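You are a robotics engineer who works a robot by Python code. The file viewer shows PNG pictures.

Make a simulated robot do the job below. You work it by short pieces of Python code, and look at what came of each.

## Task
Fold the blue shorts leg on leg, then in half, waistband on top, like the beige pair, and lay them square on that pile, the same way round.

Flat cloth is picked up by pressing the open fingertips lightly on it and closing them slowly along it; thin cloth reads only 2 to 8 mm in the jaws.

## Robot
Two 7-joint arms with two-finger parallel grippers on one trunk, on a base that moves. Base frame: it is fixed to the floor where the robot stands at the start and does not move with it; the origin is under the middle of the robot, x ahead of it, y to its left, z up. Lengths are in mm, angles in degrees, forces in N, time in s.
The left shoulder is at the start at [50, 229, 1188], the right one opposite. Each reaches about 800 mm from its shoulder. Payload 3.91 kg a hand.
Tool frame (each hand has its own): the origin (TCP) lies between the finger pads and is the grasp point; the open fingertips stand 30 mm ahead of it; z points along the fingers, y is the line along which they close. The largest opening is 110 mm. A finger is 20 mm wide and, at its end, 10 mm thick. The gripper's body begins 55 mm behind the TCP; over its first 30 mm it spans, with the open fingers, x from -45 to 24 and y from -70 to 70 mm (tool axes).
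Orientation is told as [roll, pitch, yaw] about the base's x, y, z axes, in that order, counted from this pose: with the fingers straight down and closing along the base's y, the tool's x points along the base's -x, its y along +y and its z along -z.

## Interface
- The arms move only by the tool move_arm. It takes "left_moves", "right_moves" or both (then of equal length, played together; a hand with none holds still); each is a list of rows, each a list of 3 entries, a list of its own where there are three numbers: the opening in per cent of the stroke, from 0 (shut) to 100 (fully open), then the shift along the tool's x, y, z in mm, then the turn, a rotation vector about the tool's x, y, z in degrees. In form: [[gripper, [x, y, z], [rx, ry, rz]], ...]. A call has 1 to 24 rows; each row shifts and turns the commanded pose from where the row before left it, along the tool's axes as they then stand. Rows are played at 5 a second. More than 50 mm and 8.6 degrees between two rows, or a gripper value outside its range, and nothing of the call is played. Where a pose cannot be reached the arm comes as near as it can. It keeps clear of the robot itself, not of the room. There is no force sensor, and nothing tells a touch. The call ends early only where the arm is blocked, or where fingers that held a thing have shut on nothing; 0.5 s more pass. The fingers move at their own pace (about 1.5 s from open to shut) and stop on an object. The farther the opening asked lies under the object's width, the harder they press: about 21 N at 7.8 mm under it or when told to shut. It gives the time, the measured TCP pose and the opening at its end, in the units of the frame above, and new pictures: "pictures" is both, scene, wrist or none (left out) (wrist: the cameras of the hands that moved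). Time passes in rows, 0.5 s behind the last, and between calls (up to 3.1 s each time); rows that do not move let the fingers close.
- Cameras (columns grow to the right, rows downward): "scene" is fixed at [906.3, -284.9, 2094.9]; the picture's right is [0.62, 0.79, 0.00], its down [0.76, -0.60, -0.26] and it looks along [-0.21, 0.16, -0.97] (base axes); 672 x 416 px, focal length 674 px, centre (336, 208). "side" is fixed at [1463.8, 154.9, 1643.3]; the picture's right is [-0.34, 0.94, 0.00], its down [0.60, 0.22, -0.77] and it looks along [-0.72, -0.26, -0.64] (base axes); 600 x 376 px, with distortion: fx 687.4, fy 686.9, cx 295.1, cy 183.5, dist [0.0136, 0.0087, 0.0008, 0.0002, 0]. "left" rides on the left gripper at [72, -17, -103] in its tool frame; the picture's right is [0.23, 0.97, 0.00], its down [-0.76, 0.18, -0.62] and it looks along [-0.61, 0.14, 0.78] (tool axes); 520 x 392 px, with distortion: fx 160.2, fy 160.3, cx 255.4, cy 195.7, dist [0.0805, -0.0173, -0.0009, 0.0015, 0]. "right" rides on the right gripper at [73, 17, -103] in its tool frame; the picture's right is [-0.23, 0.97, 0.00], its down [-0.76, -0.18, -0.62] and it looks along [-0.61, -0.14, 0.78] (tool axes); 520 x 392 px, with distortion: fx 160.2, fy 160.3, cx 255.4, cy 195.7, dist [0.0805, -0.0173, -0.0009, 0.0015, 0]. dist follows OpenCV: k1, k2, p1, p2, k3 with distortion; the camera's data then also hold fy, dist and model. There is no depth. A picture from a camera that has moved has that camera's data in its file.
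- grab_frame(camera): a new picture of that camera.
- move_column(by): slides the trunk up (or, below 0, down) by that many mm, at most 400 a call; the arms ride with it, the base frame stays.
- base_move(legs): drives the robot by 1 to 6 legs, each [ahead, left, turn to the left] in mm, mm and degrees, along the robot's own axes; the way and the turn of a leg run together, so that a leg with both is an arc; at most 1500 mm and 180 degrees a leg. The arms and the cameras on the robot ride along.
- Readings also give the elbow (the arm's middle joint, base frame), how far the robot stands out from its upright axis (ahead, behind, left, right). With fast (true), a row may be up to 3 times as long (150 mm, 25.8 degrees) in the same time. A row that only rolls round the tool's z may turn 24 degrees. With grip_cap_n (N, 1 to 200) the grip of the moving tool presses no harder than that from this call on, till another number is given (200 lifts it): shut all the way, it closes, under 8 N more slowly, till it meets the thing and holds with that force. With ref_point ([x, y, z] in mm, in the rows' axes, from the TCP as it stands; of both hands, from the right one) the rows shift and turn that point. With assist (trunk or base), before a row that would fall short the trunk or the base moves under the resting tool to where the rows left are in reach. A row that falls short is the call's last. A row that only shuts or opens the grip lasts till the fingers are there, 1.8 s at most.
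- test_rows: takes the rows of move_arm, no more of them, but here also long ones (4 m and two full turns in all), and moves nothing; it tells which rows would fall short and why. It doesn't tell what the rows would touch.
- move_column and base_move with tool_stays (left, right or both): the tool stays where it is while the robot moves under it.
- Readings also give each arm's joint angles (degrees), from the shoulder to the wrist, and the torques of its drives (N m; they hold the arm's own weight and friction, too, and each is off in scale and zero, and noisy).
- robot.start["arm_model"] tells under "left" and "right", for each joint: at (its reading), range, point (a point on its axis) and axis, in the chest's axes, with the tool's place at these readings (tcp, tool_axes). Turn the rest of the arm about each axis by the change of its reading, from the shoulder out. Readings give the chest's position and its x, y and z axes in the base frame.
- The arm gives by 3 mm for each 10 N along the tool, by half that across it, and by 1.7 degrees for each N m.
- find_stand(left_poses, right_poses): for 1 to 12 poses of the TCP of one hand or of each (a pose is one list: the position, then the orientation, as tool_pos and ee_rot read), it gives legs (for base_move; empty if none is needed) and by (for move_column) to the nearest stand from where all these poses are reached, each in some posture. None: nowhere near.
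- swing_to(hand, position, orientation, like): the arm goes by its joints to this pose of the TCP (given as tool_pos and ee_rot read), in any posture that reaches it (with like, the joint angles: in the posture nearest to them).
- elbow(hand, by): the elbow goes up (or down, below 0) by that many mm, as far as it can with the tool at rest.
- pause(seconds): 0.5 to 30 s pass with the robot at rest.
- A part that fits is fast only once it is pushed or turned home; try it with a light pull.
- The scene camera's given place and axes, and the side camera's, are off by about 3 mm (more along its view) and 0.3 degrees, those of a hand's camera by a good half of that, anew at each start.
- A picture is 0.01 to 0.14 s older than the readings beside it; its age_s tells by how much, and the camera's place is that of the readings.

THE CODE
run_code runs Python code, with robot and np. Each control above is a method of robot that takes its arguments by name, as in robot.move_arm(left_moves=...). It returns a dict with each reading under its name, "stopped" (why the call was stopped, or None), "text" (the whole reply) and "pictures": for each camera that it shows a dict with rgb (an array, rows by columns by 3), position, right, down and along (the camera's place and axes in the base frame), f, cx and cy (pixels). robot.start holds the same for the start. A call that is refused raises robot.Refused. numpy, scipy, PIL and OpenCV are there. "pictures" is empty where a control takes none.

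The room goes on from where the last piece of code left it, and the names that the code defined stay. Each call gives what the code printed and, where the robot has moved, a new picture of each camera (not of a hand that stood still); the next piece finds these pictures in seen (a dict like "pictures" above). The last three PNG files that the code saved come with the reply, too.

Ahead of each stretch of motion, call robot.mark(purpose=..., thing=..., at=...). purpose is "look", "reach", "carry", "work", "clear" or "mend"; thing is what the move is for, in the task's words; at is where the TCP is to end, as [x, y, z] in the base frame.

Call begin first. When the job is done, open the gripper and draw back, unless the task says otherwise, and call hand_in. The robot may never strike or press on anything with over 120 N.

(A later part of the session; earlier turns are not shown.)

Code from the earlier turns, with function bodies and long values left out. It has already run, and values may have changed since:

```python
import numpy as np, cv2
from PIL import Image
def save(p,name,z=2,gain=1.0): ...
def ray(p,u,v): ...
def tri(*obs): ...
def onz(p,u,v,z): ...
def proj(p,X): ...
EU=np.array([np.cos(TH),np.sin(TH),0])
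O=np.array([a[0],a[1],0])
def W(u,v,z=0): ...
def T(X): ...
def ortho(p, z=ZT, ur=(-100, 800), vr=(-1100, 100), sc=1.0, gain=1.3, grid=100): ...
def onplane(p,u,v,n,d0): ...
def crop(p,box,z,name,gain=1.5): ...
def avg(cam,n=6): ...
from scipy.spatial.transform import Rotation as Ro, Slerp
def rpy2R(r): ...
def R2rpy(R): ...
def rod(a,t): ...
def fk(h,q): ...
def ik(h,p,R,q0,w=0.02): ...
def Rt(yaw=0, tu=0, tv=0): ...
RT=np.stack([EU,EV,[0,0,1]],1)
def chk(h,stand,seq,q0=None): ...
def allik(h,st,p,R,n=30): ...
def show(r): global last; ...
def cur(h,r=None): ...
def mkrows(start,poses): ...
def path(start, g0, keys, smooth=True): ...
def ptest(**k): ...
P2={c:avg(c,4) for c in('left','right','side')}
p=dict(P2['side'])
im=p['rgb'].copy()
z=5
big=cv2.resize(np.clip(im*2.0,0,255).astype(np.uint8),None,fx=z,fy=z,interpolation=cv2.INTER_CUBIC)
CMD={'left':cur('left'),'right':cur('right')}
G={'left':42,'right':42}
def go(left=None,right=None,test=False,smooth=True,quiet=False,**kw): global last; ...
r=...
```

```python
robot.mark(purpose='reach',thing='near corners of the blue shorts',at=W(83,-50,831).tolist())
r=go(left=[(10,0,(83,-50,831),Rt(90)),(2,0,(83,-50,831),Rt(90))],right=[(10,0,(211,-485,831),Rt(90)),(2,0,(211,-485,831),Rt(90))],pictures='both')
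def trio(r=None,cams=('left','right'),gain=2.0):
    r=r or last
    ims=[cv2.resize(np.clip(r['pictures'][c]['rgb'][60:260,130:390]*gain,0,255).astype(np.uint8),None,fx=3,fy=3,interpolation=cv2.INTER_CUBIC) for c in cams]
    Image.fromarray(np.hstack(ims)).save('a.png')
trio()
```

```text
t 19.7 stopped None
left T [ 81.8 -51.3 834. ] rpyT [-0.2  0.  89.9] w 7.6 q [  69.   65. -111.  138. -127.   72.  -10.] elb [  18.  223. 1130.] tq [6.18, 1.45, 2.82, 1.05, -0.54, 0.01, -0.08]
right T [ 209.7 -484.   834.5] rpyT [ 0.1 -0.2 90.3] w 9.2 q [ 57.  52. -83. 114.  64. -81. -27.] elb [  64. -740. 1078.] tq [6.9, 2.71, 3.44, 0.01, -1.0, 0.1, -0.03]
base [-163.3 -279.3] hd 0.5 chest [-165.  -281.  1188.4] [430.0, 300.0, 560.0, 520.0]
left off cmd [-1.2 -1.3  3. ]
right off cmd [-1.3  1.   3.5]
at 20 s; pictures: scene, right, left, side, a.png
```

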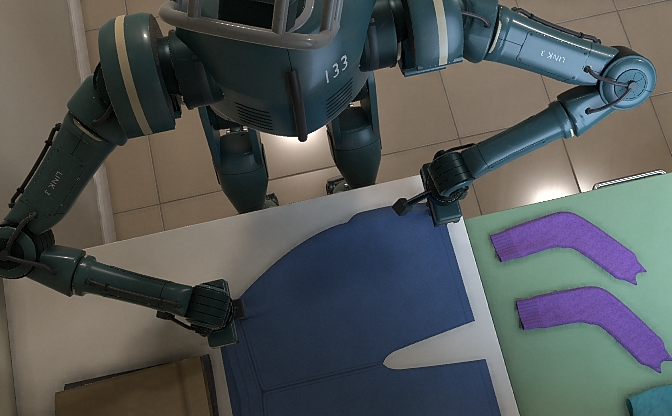

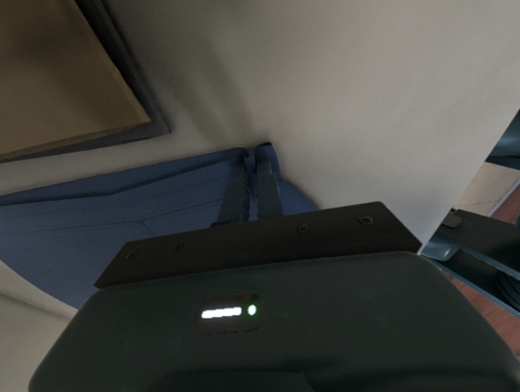

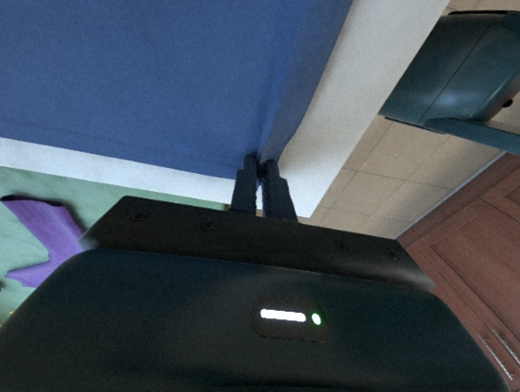

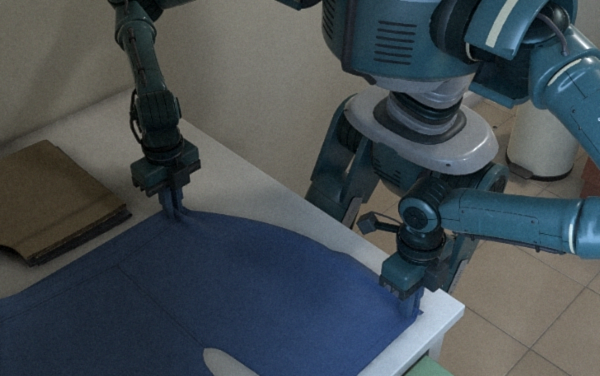

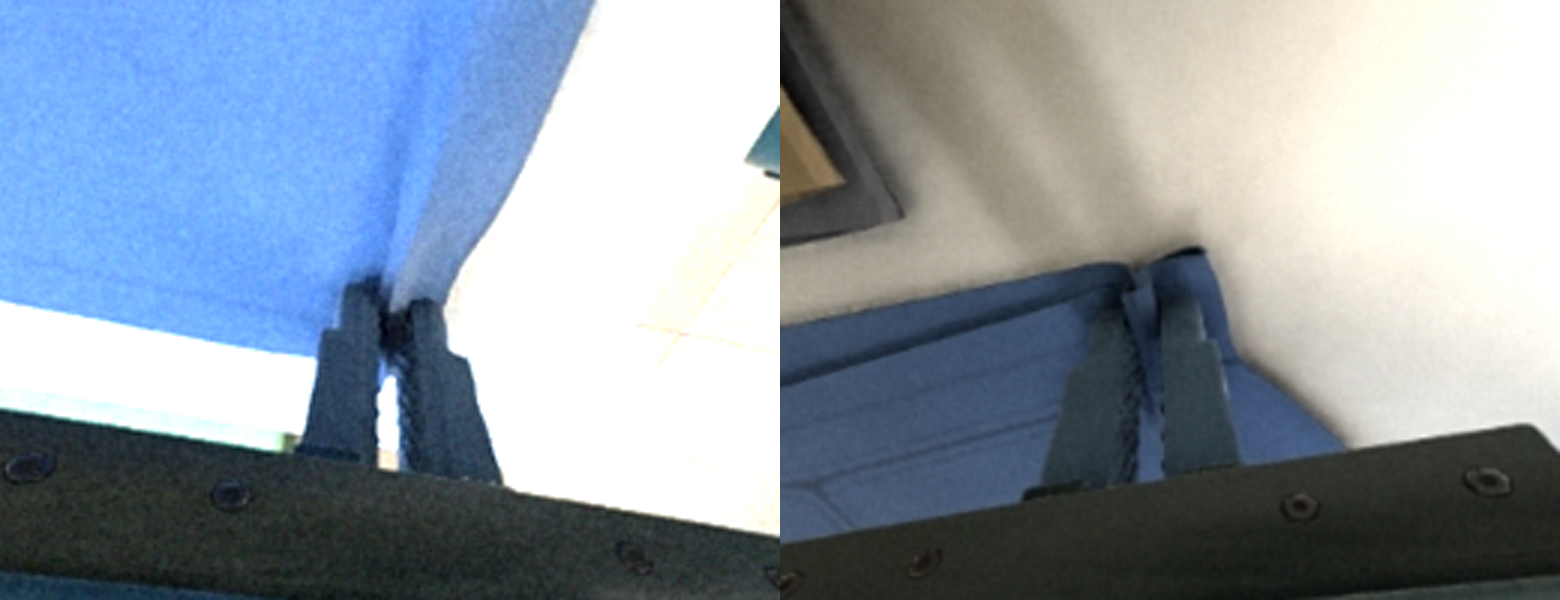

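```python
kl=[(5,0,(132,-50,920),Rt(90)),(5,0,(205,-50,1033),Rt(90)),(6,0,(345,-50,1088),Rt(90,5))]
kr=[(5,0,(232,-485,884),Rt(90)),(5,0,(276,-485,947),Rt(90)),(6,0,(357,-485,977),Rt(90))]
go(left=kl,right=kr,test=True)
t=robot.test_rows(left_moves=mkrows(CMD['left'],path(CMD['left'],0,kl)),right_moves=mkrows(CMD['right'],path(CMD['right'],0,kr)))
if 'every row is in reach' in t['text']:
    robot.mark(purpose='work',thing='fold the blue shorts leg on leg',at=W(345,-50,1088).tolist())
    r=go(left=kl,right=kr)
```

```text
every row is in reach
t 23.4 stopped None
left T [ 344.5  -51.7 1087.7] rpyT [-5.1 -0.1 89.6] w 6.5 q [100.  45. -88.  92. -87.  96. -43.] elb [ 114.  154. 1228.] tq [14.52, -0.93, 6.77, -0.47, -0.33, 0.0, -0.04]
right T [ 357.  -484.9  976.5] rpyT [-0.1  0.3 89.9] w 8.9 q [ 76.  38. -74.  87.  78. -97. -43.] elb [ 137. -686. 1133.] tq [12.68, 0.8, 5.77, 0.94, -0.33, -0.04, 0.02]
base [-163.2 -279.2] hd 0.5 chest [-163.7 -280.7 1188.3] [580.0, 300.0, 500.0, 480.0]
left off cmd [-0.5 -1.7 -0.3]
right off cmd [ 0.   0.1 -0.5]
at 24 s; pictures: scene, right, left, side
```

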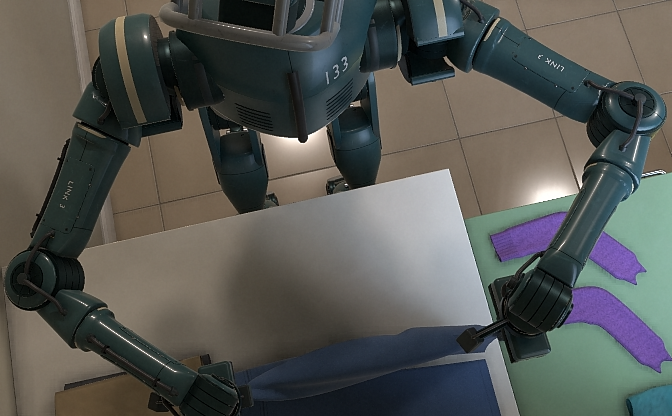

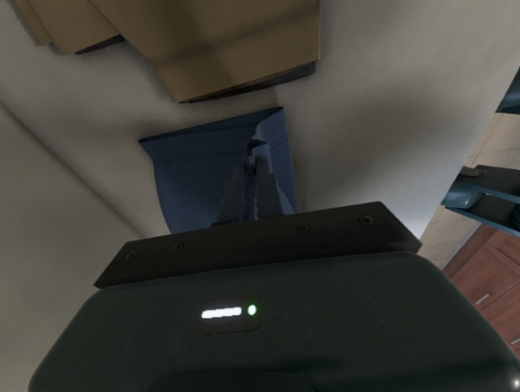

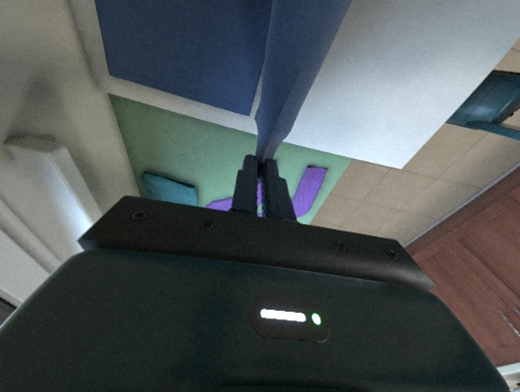

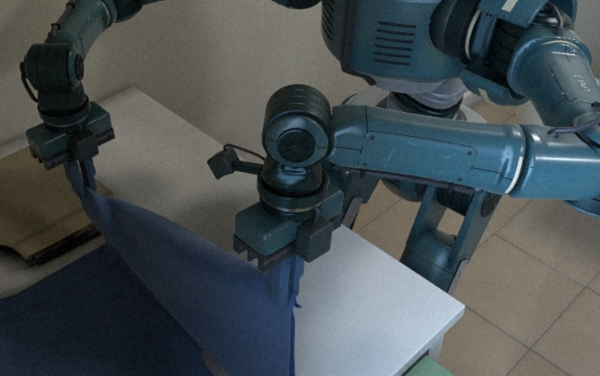

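```python
P3={c:avg(c,4) for c in('left','right')}
Image.fromarray(ortho(P3['left'],z=803,ur=(250,760),vr=(-250,100),sc=2,gain=2,grid=50)).save('a.png')
Image.fromarray(ortho(P3['right'],z=803,ur=(200,760),vr=(-900,-300),sc=2,gain=2.4,grid=50)).save('b.png')
crop(P3['left'],(0,0,300,300),4,'c.png',1.8)
for px in[(5,143),(55,145),(100,205),(20,230)]:print(px,T(onplane(P3['left'],*px,EU,O@EU+705)))
```

```text
(5, 143) [705.   52.  978.9]
(55, 145) [705.   76.8 922.1]
(100, 205) [705.  246.  900.4]
(20, 230) [ 705.   186.6 1031.3]
at 25 s; pictures: a.png, b.png, c.png
```

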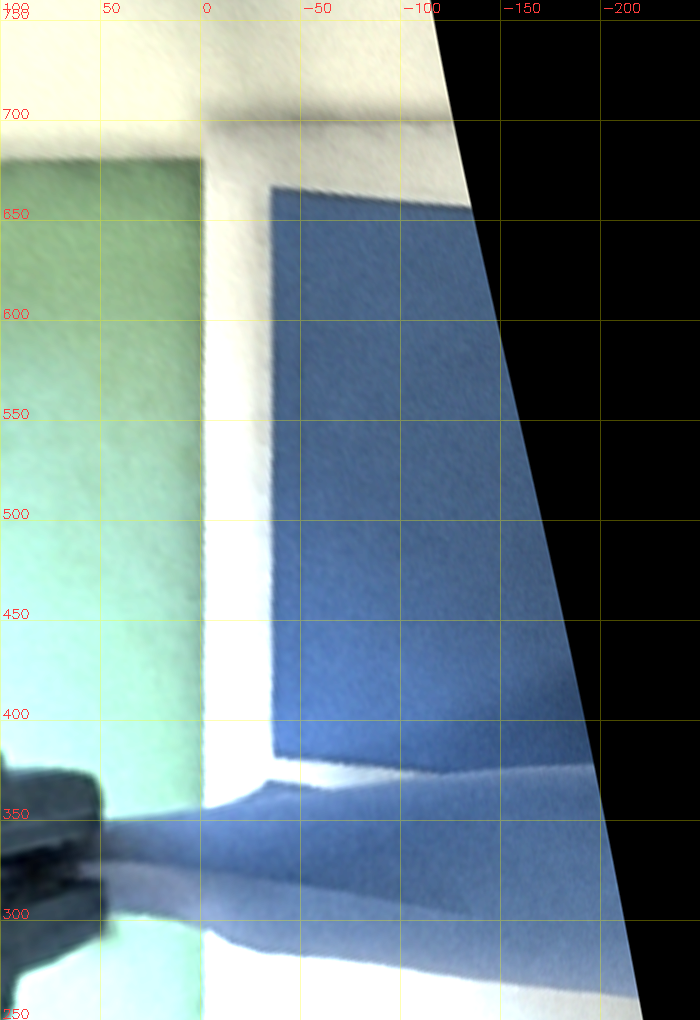

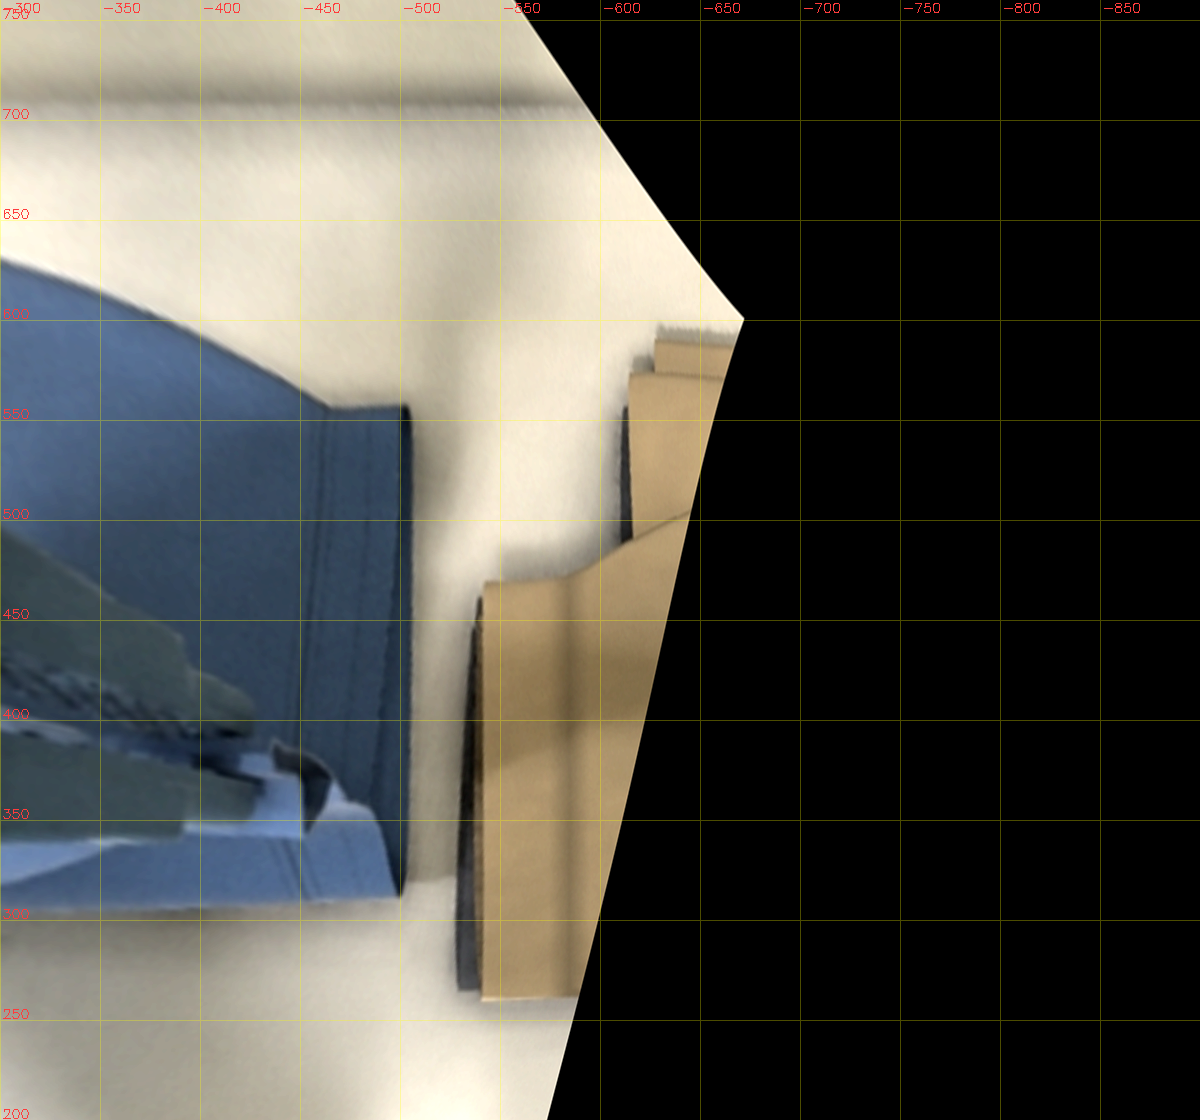

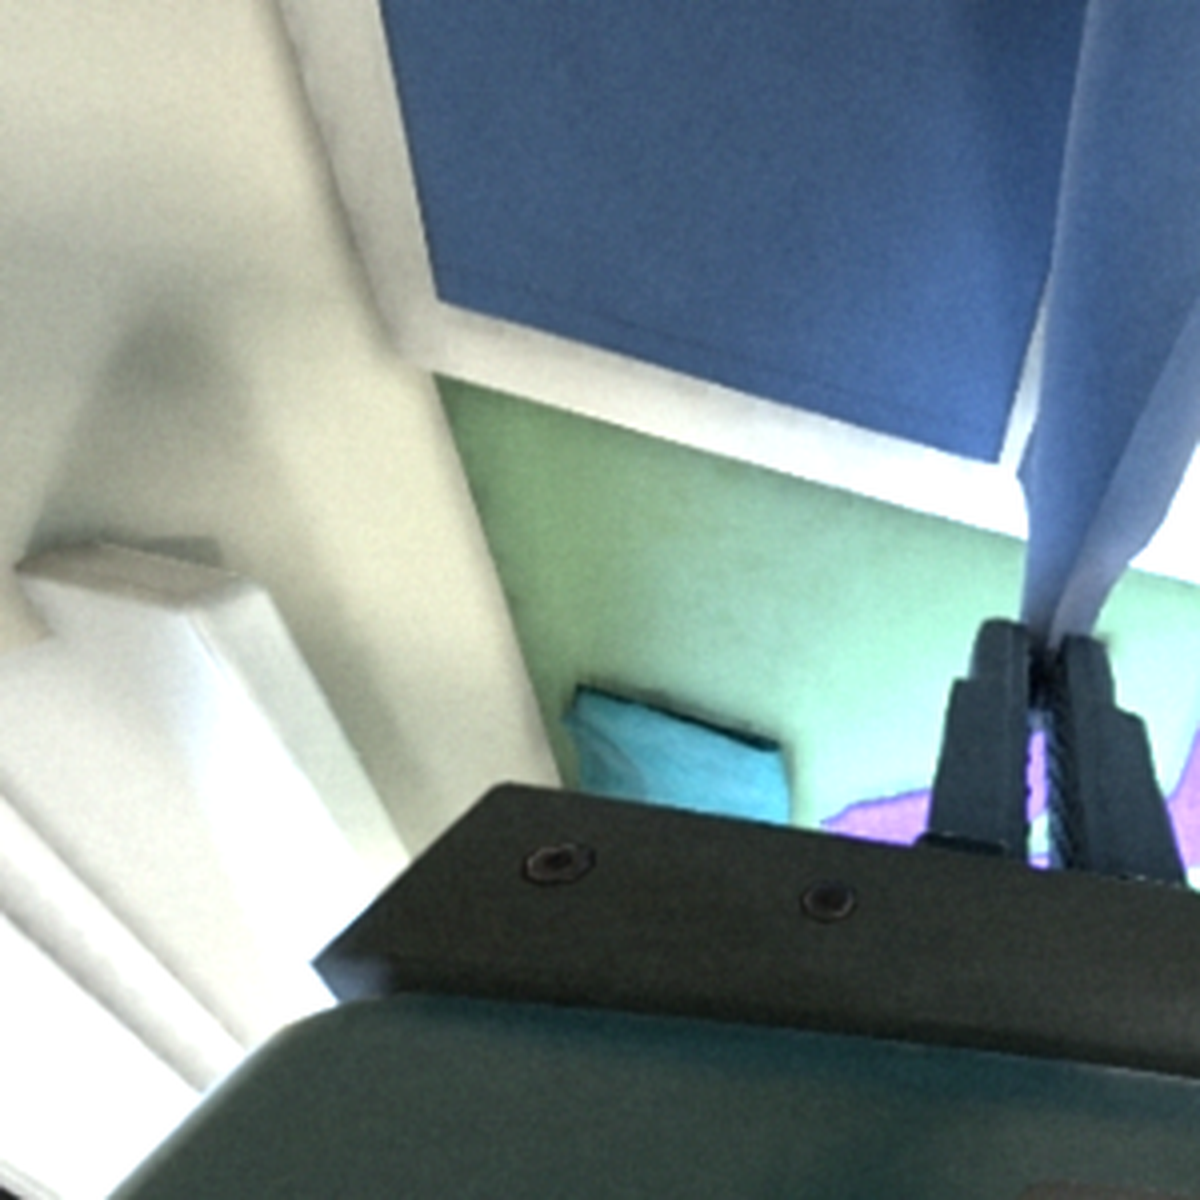

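```python
robot.mark(purpose='work',thing='fold the blue shorts leg on leg',at=W(590,-57,845).tolist())
r=robot.move_column(by=-100,tool_stays='both');show(r)
CMD={'left':cur('left'),'right':cur('right')}
def tip(u,v,z,R): return np.array([u,v,z],float)-R[:,2]*30
kl=[(5,0,tip(480,-55,1022,Rt(90,15)),Rt(90,15)),(5,0,tip(570,-57,925,Rt(90,24)),Rt(90,24)),(5,0,tip(601,-57,830,Rt(90,28)),Rt(90,28))]
kr=[(5,0,tip(428,-485,925,Rt(90)),Rt(90)),(5,0,tip(478,-484,872,Rt(90,3)),Rt(90,3)),(5,0,tip(496,-484,826,Rt(90,6)),Rt(90,6))]
go(left=kl,right=kr,test=True)
```

```text
t 27.4 stopped None
left T [ 344.1  -52.1 1088.7] rpyT [-5.2 -0.3 90. ] w 6.5 q [110.  41. -85.  84. -80. 106. -45.] elb [ 117.  137. 1175.] tq [14.06, -1.75, 5.88, -0.82, -0.22, -0.12, -0.03]
right T [ 357.1 -484.2  977.7] rpyT [-0.1  0.3 89.9] w 8.9 q [  86.   37.  -70.   85.   85. -107.  -43.] elb [ 147. -680. 1080.] tq [12.09, -0.37, 5.28, 0.37, -0.32, 0.0, -0.03]
base [-163.2 -279.2] hd 0.5 chest [-163.7 -280.8 1089.8] [580.0, 300.0, 480.0, 470.0]
left hand would fall short: row 14 (row 14: the arm is stretched; short by 15.0 mm and 1.0 degrees; the last pose is in reach with the trunk moved by -50.0 mm; with assist the robot looks for a place from which the rows are in reach)
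at 28 s; pictures: scene, side
```

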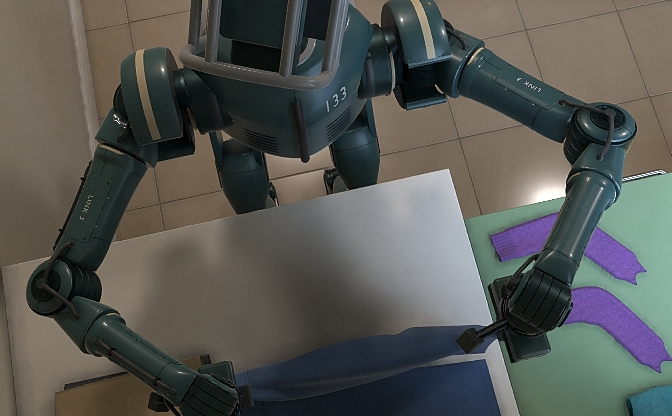

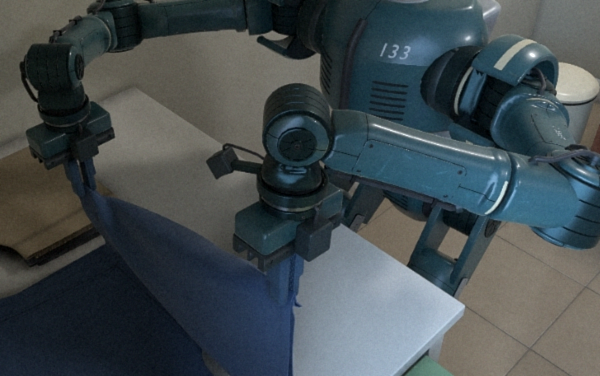

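```python
for t1 in(34,38,42):
    kl=[(5,0,tip(480,-55,1022,Rt(90,17)),Rt(90,17)),(5,0,tip(570,-57,925,Rt(90,30)),Rt(90,30)),(5,0,tip(601,-57,828,Rt(90,t1)),Rt(90,t1))]
    print(t1);go(left=kl,right=kr,test=True)
for t2 in(45,52):
    k2=kl+[(3,0,tip(635,-57,840,Rt(90,t2)),Rt(90,t2))];go(left=k2,test=True)
```

```text
34
every row is in reach
38
every row is in reach
42
every row is in reach
every row is in reach
every row is in reach
at 28 s; pictures: scene, side
```

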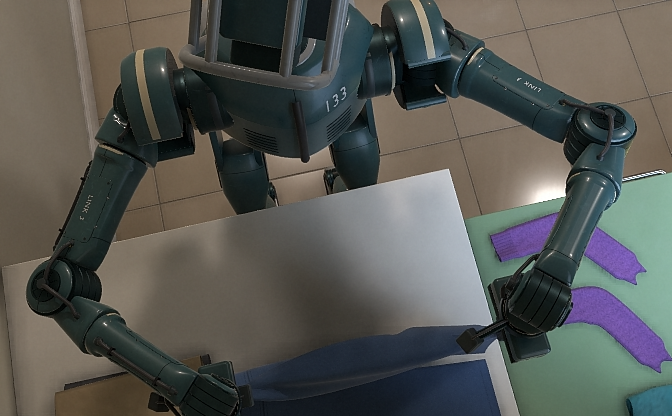

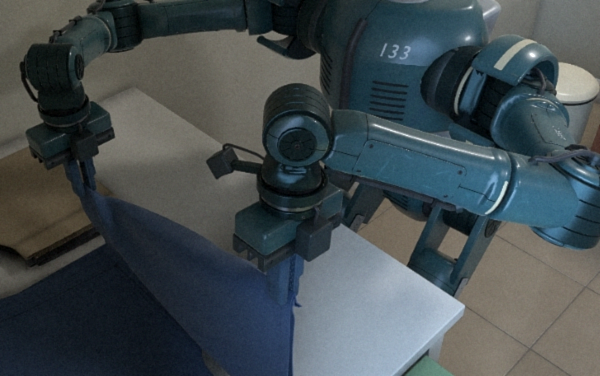

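```python
kl=[(5,0,tip(480,-55,1022,Rt(90,17)),Rt(90,17)),(5,0,tip(570,-57,925,Rt(90,30)),Rt(90,30)),(5,0,tip(601,-57,826,Rt(90,35)),Rt(90,35))]
r=go(left=kl,right=kr)
P4={c:avg(c,4) for c in('left','right')}
Image.fromarray(ortho(P4['left'],z=807,ur=(300,720),vr=(-250,50),sc=2,gain=2,grid=50)).save('b.png')
Image.fromarray(ortho(P4['right'],z=808,ur=(280,700),vr=(-650,-350),sc=2,gain=2.4,grid=50)).save('c.png')
last['pictures'].update(P4);trio()
```

```text
t 31.1 stopped None
left T [583.9 -58.1 849. ] rpyT [-35.1   0.1  90.1] w 6.2 q [  82.   16.  -91.   34. -105.   49.  -66.] elb [ 186.   13. 1048.] tq [18.3, 0.16, 3.57, 0.82, -0.21, -0.48, -0.12]
right T [ 492.  -483.4  854.6] rpyT [-6.1  0.1 90.1] w 8.9 q [ 81.  17. -77.  40.  74. -84. -68.] elb [ 187. -579. 1048.] tq [14.85, 0.06, 3.61, 1.21, -0.09, -0.01, -0.03]
base [-163.3 -279.3] hd 0.5 chest [-163.6 -280.8 1090.4] [780.0, 300.0, 350.0, 360.0]
left off cmd [ 0.1 -1.1 -1.6]
right off cmd [-0.8  0.6 -1.2]
at 31 s; pictures: scene, right, left, side, b.png, c.png, a.png
```

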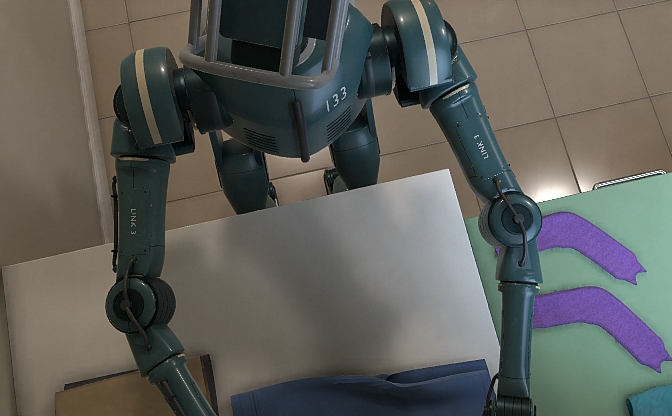

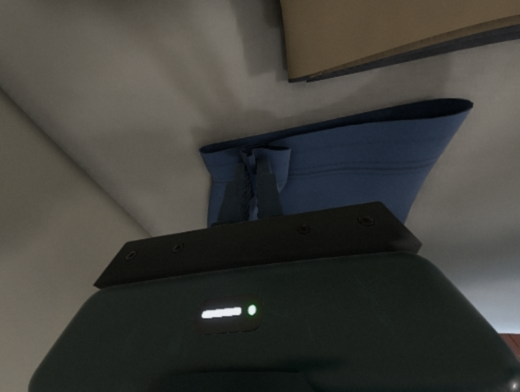

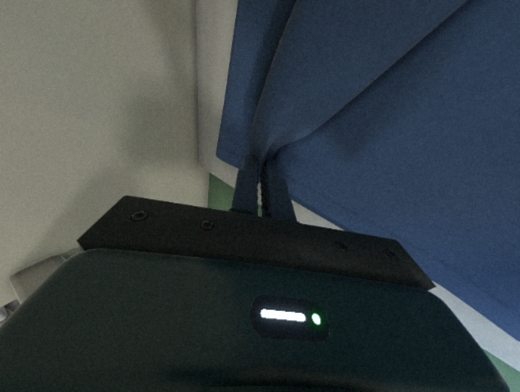

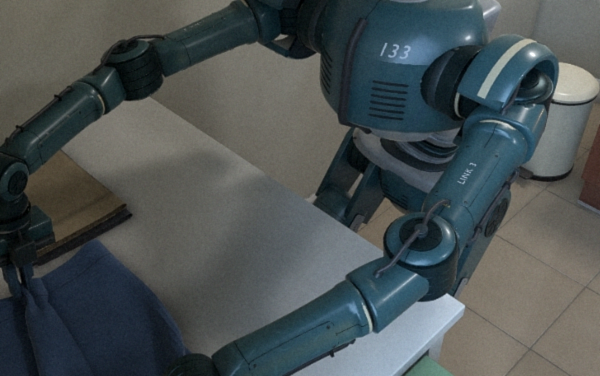

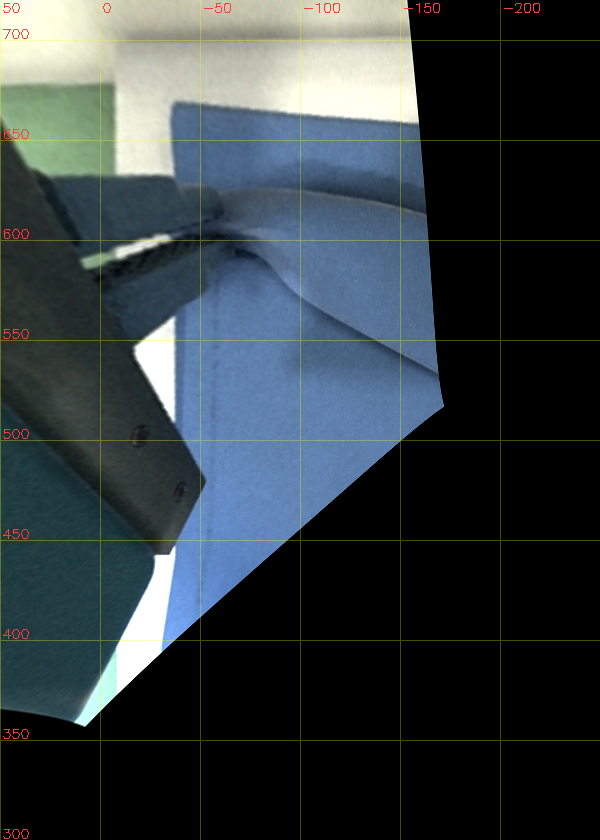

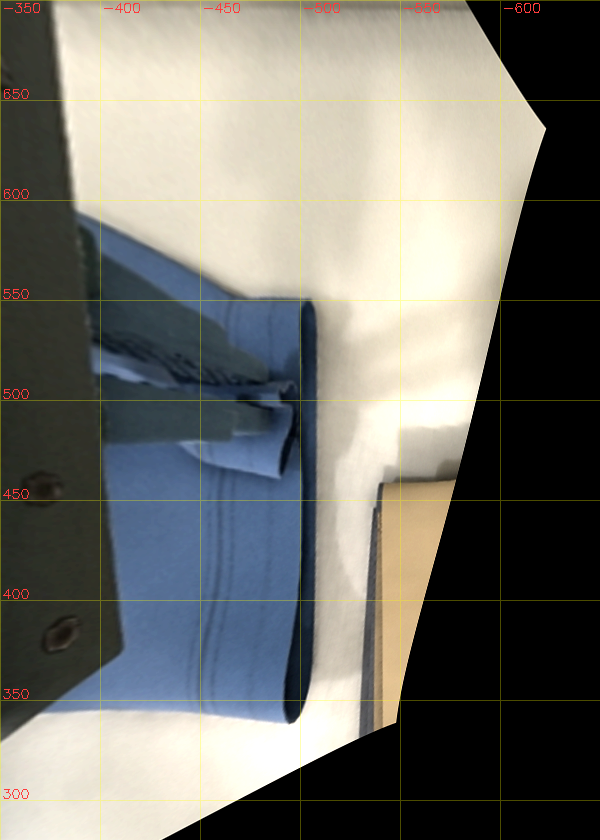

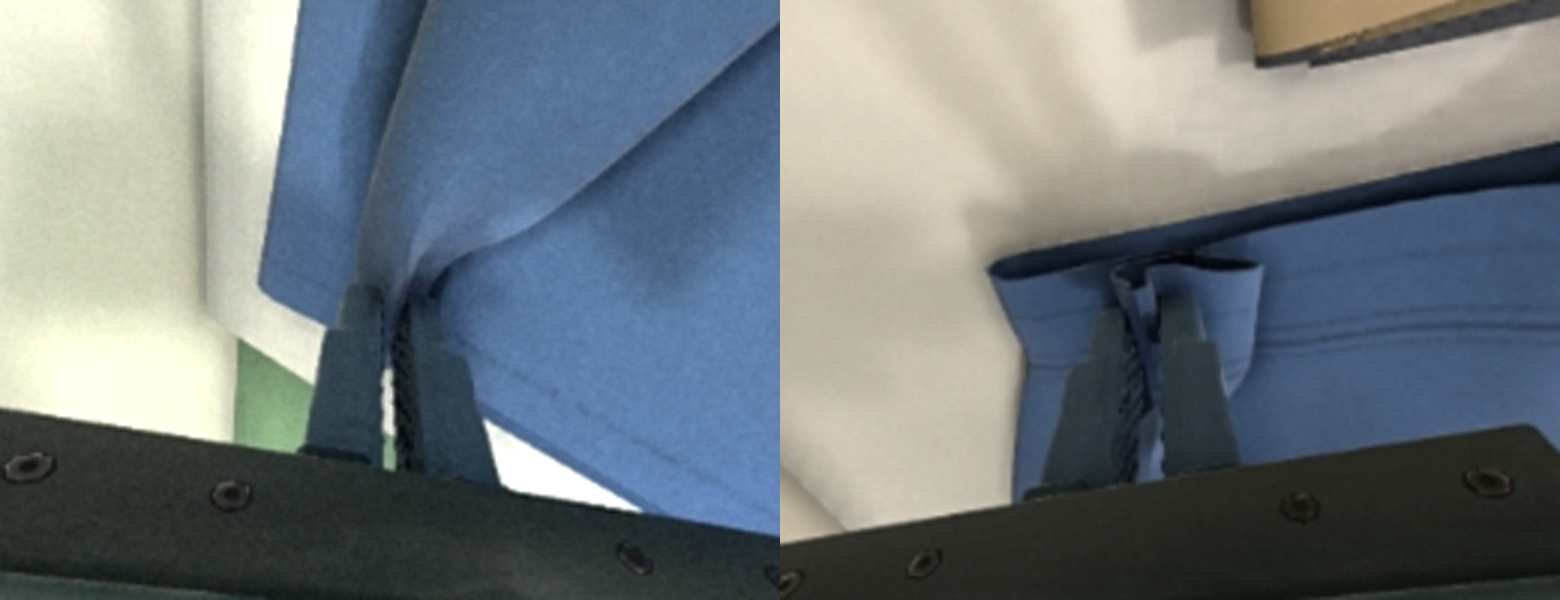

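```python
P4.update({c:avg(c,4) for c in('scene','side')})
Image.fromarray(ortho(P4['scene'],z=800,ur=(280,520),vr=(-600,30),sc=2.2,gain=2.2,grid=50)).save('a.png')
crop(P4['side'],(0,220,260,376),5,'b.png',2.6)
crop(P4['left'],(180,0,520,392),3,'c.png',2.2)
```

```text
at 31 s; pictures: a.png, b.png, c.png
```

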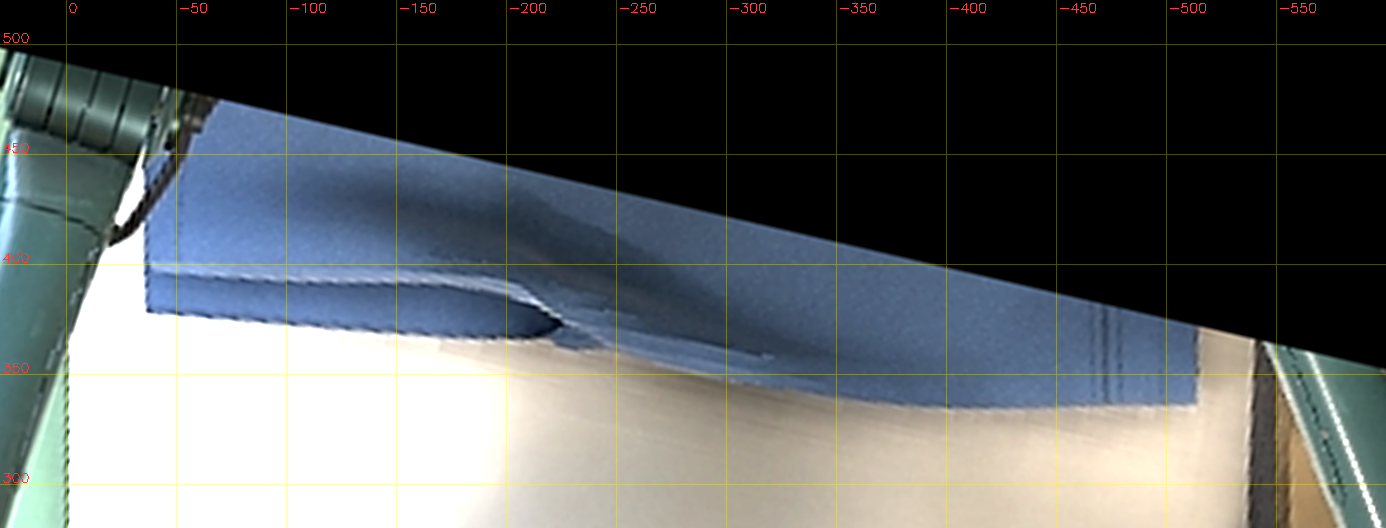

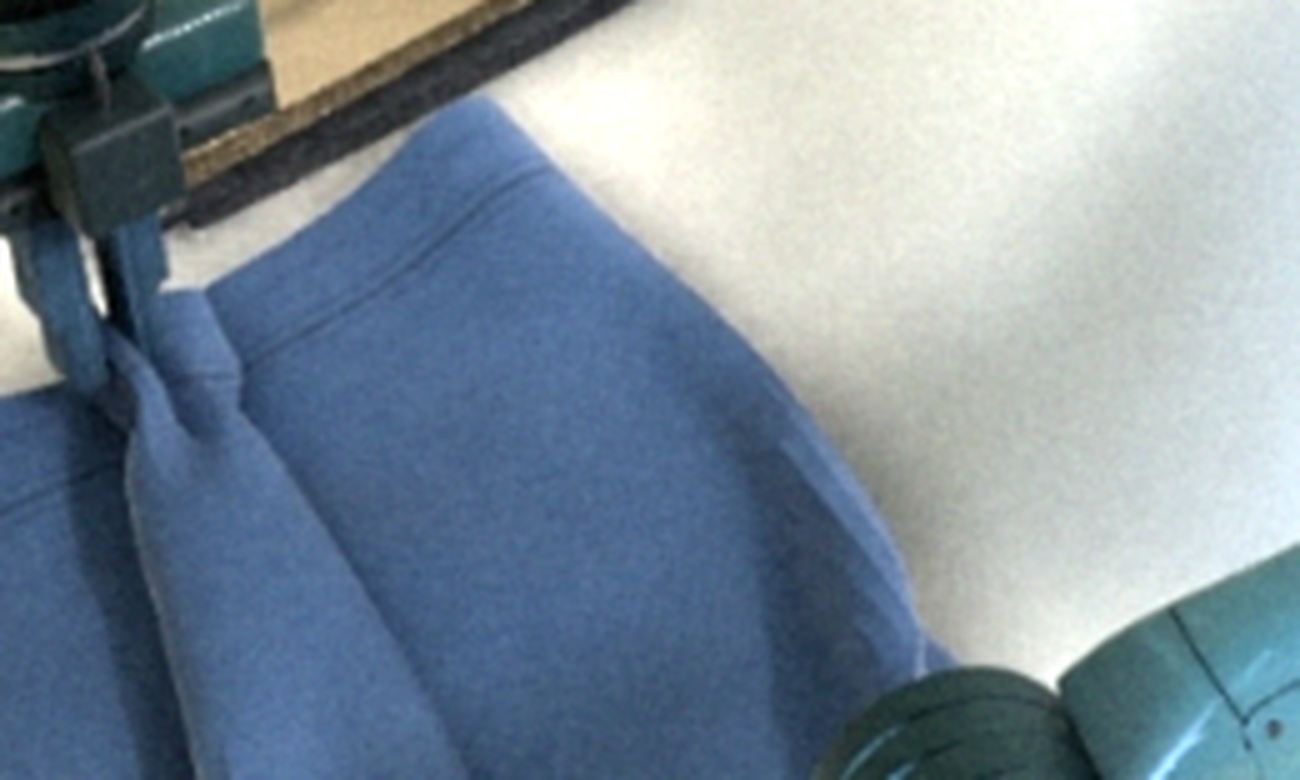

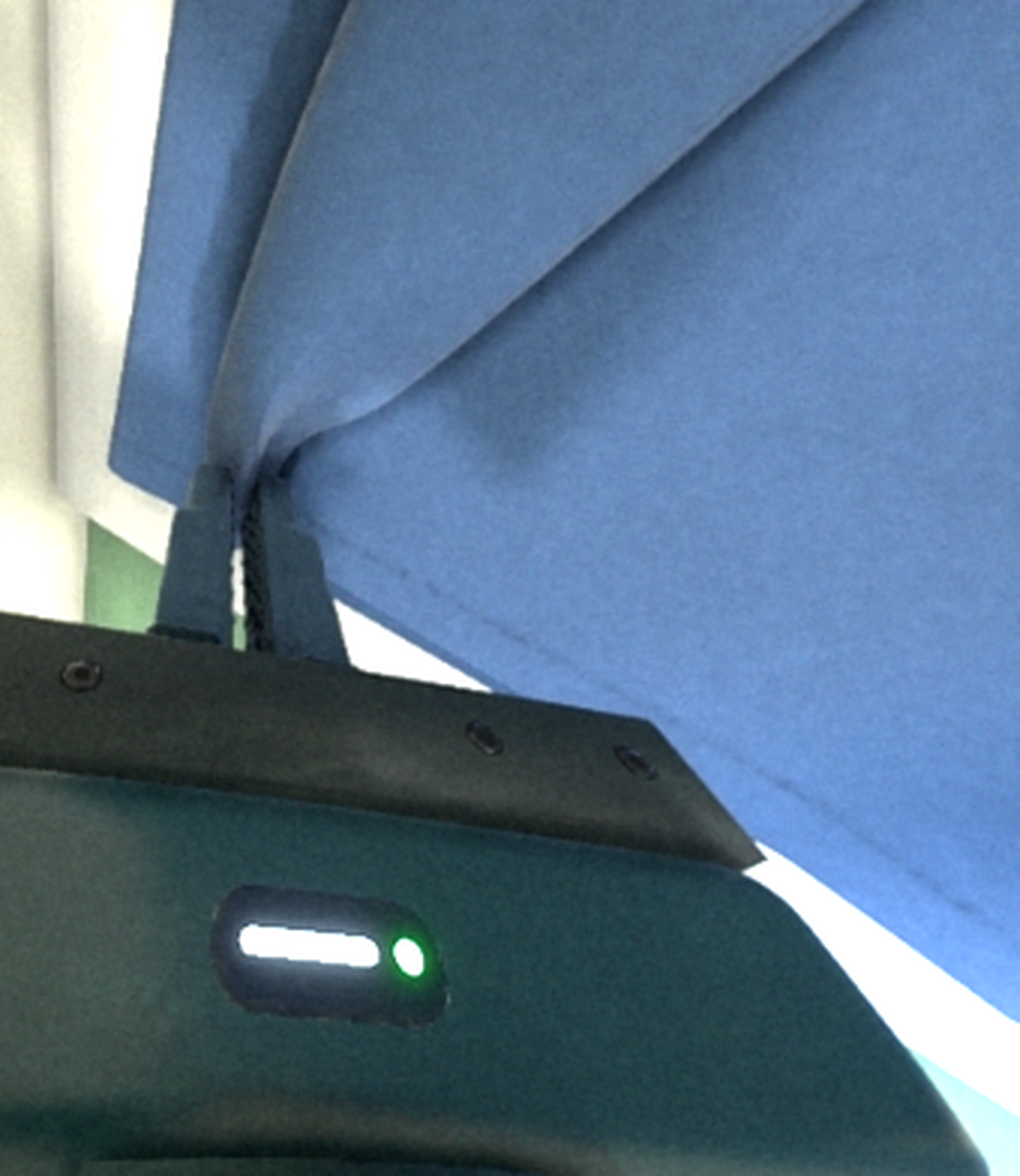

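```python
def nearf(u,v,z,R,g):  # TCP such that the inner tip of the near (+y) finger is at (u,v,z)
    return np.array([u,v,z],float)-R[:,2]*30-R[:,1]*g*1.1/2
kl=[(4,22,nearf(598,-58,824,Rt(90,37),22),Rt(90,37)),(6,22,nearf(640,-62,822,Rt(90,48),22),Rt(90,48))]
kr=[(4,30,nearf(493,-483,824,Rt(90,8),30),Rt(90,8)),(6,30,nearf(545,-478,822,Rt(90,22),30),Rt(90,22))]
t=robot.test_rows(left_moves=mkrows(CMD['left'],path(CMD['left'],0,kl)),right_moves=mkrows(CMD['right'],path(CMD['right'],0,kr)));print(t['text'][:400])
if 'every row is in reach' in t['text']:
    robot.mark(purpose='work',thing='smooth out the folded leg of the blue shorts',at=W(*kl[-1][2]).tolist())
    r=go(left=kl,right=kr)
    P4={c:avg(c,3) for c in('left','right','side')}
    crop(P4['side'],(0,220,260,376),5,'b.png',2.6)
    last['pictures'].update(P4);trio()
```

```text
every row is in reach
t 33.7 stopped None
left T [625.4 -62.  849.5] rpyT [-47.6   0.2  89.8] w 24.3 q [  79.    5.  -87.   13. -104.   33.  -76.] elb [ 190.  -41. 1033.] tq [19.51, -0.82, 1.49, 0.96, -0.22, -0.69, -0.06]
right T [ 548.4 -477.9  855.2] rpyT [-21.6  -0.2  90.1] w 33.2 q [ 80.  14. -76.  34.  68. -68. -69.] elb [ 190. -562. 1044.] tq [15.76, -0.87, 3.3, 1.15, -0.21, 0.44, -0.06]
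base [-163.3 -279.3] hd 0.5 chest [-163.7 -280.9 1090.4] [830.0, 300.0, 300.0, 350.0]
left off cmd [-0.4  0.  -1.6]
right off cmd [-0.6  0.1 -0.8]
at 34 s; pictures: scene, right, left, side, b.png, a.png
```

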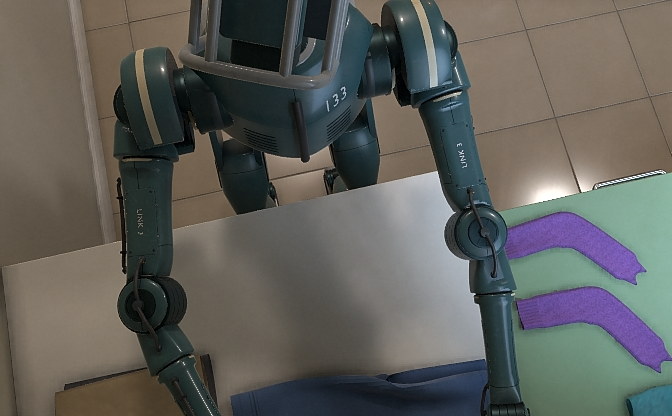

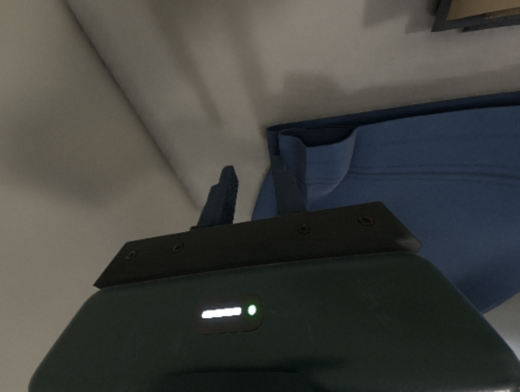

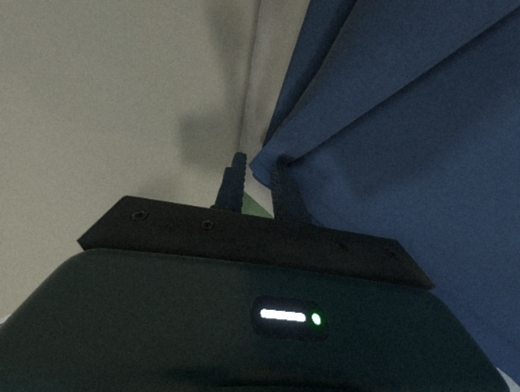

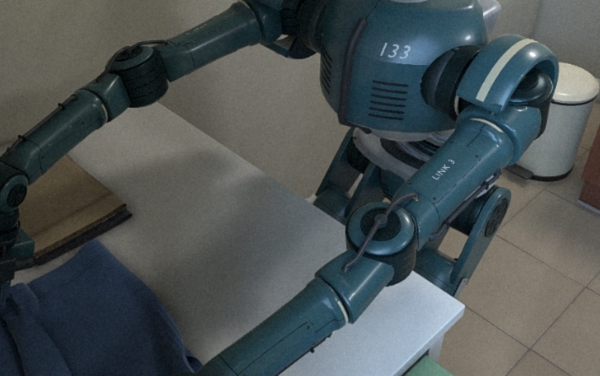

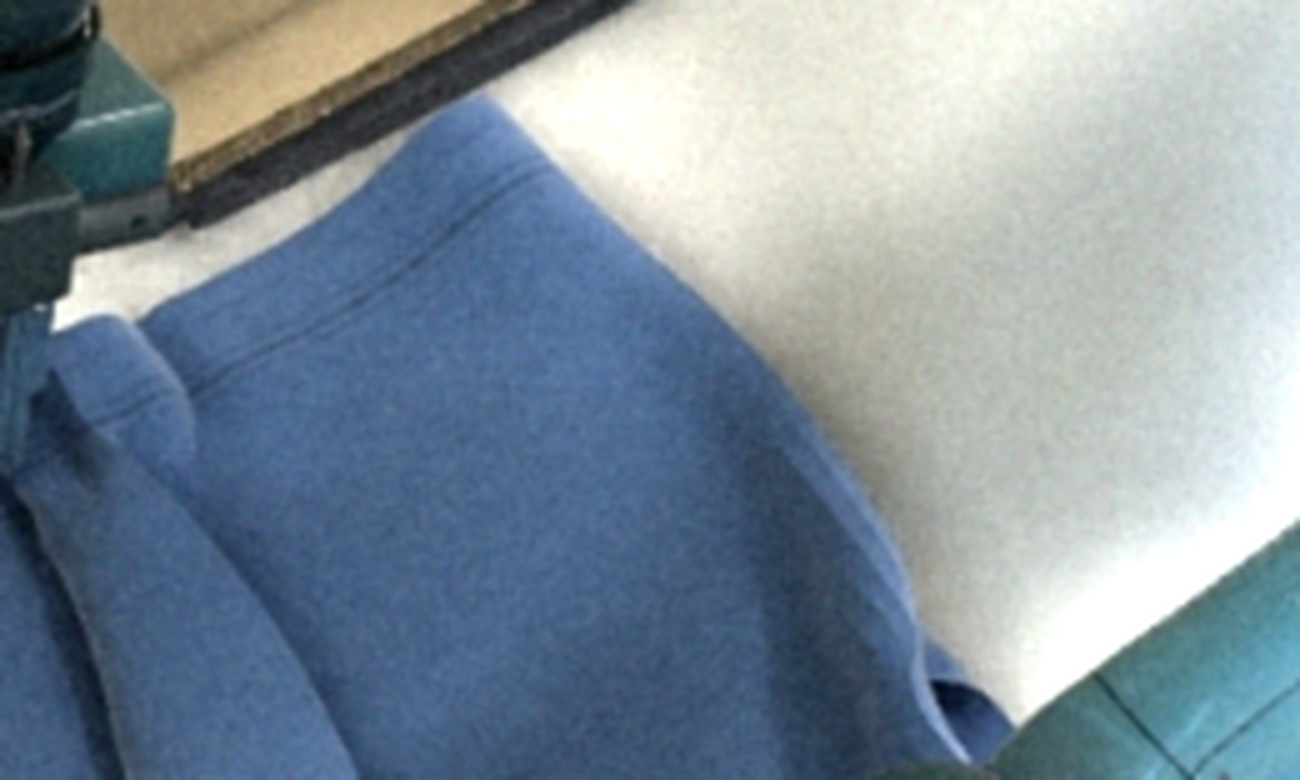

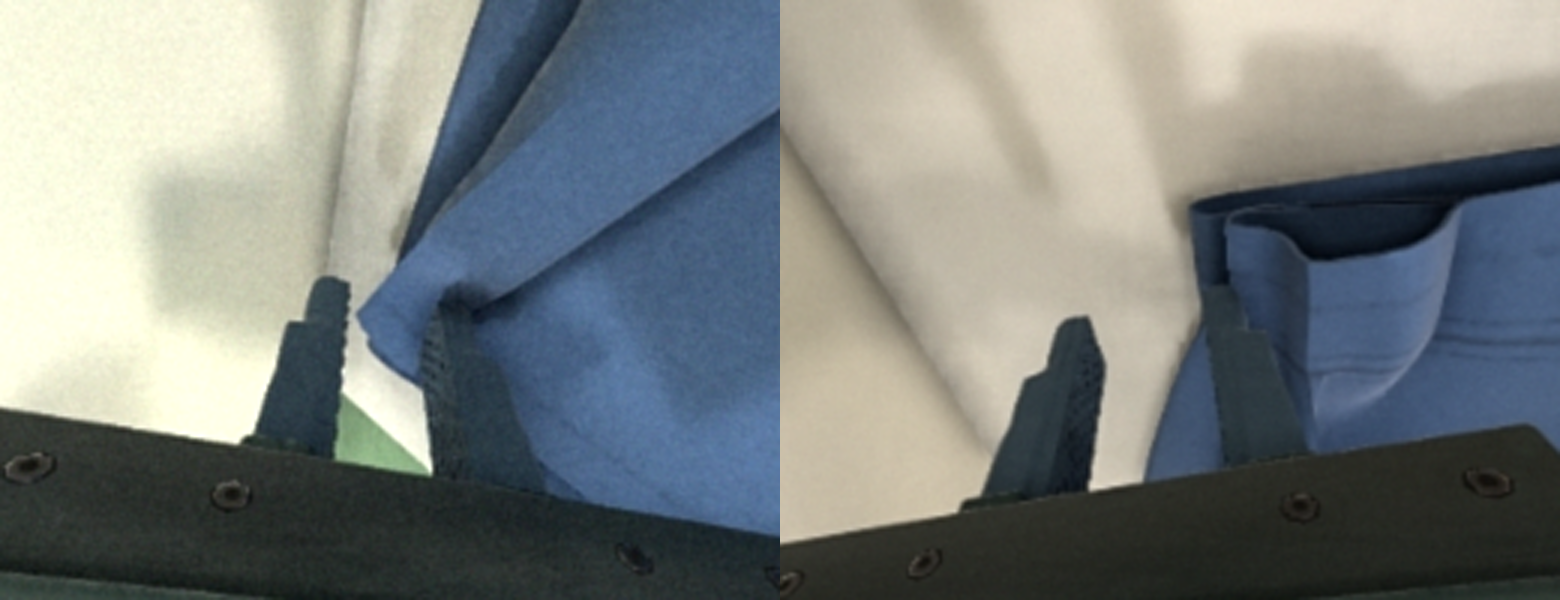

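```python
def Ra(az,tilt,yaw=90): return Ro.from_euler('z',az,degrees=True).as_matrix()@Rt(yaw,tilt)
def ok(left=None,right=None):
    a={h+'_moves':mkrows(CMD[h],path(CMD[h],G[h],k) if len(k[0])==4 else k) for h,k in(('left',left),('right',right)) if k}
    t=robot.test_rows(**a)['text']
    if 'every row is in reach' not in t: print(t[:600]);return False
    return True
R1=Ra(-14,52)
kl=[(7,20,nearf(638,-150,823,R1,20),R1)]
if ok(kl):
    robot.mark(purpose='mend',thing='turned-back edge of the blue shorts',at=W(*kl[-1][2]).tolist())
    r=go(left=kl)
    P4={c:avg(c,3) for c in('left','right','side')}
    crop(P4['side'],(0,220,260,376),5,'b.png',2.6)
    crop(P4['left'],(130,0,520,260),3,'a.png',2.4)
```

```text
t 35.7 stopped None
left T [ 621.1 -147.1  848.5] rpyT [-52.    0.2  75.7] w 21.3 q [  77.    5.  -86.   21. -101.   27.  -85.] elb [ 189.  -45. 1023.] tq [19.13, -1.53, 2.81, 1.29, 0.07, -0.66, -0.13]
right T [ 548.5 -477.9  855.4] rpyT [-21.7  -0.2  90.1] w 33.2 q [ 80.  14. -76.  34.  68. -68. -69.] elb [ 190. -563. 1044.] tq [15.51, -0.57, 3.28, 1.33, -0.28, 0.37, -0.02]
base [-163.2 -279.2] hd 0.5 chest [-163.6 -281.  1090.4] [820.0, 300.0, 300.0, 350.0]
left off cmd [-0.5 -1.2 -1.6]
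at 36 s; pictures: scene, left, side, b.png, a.png
```

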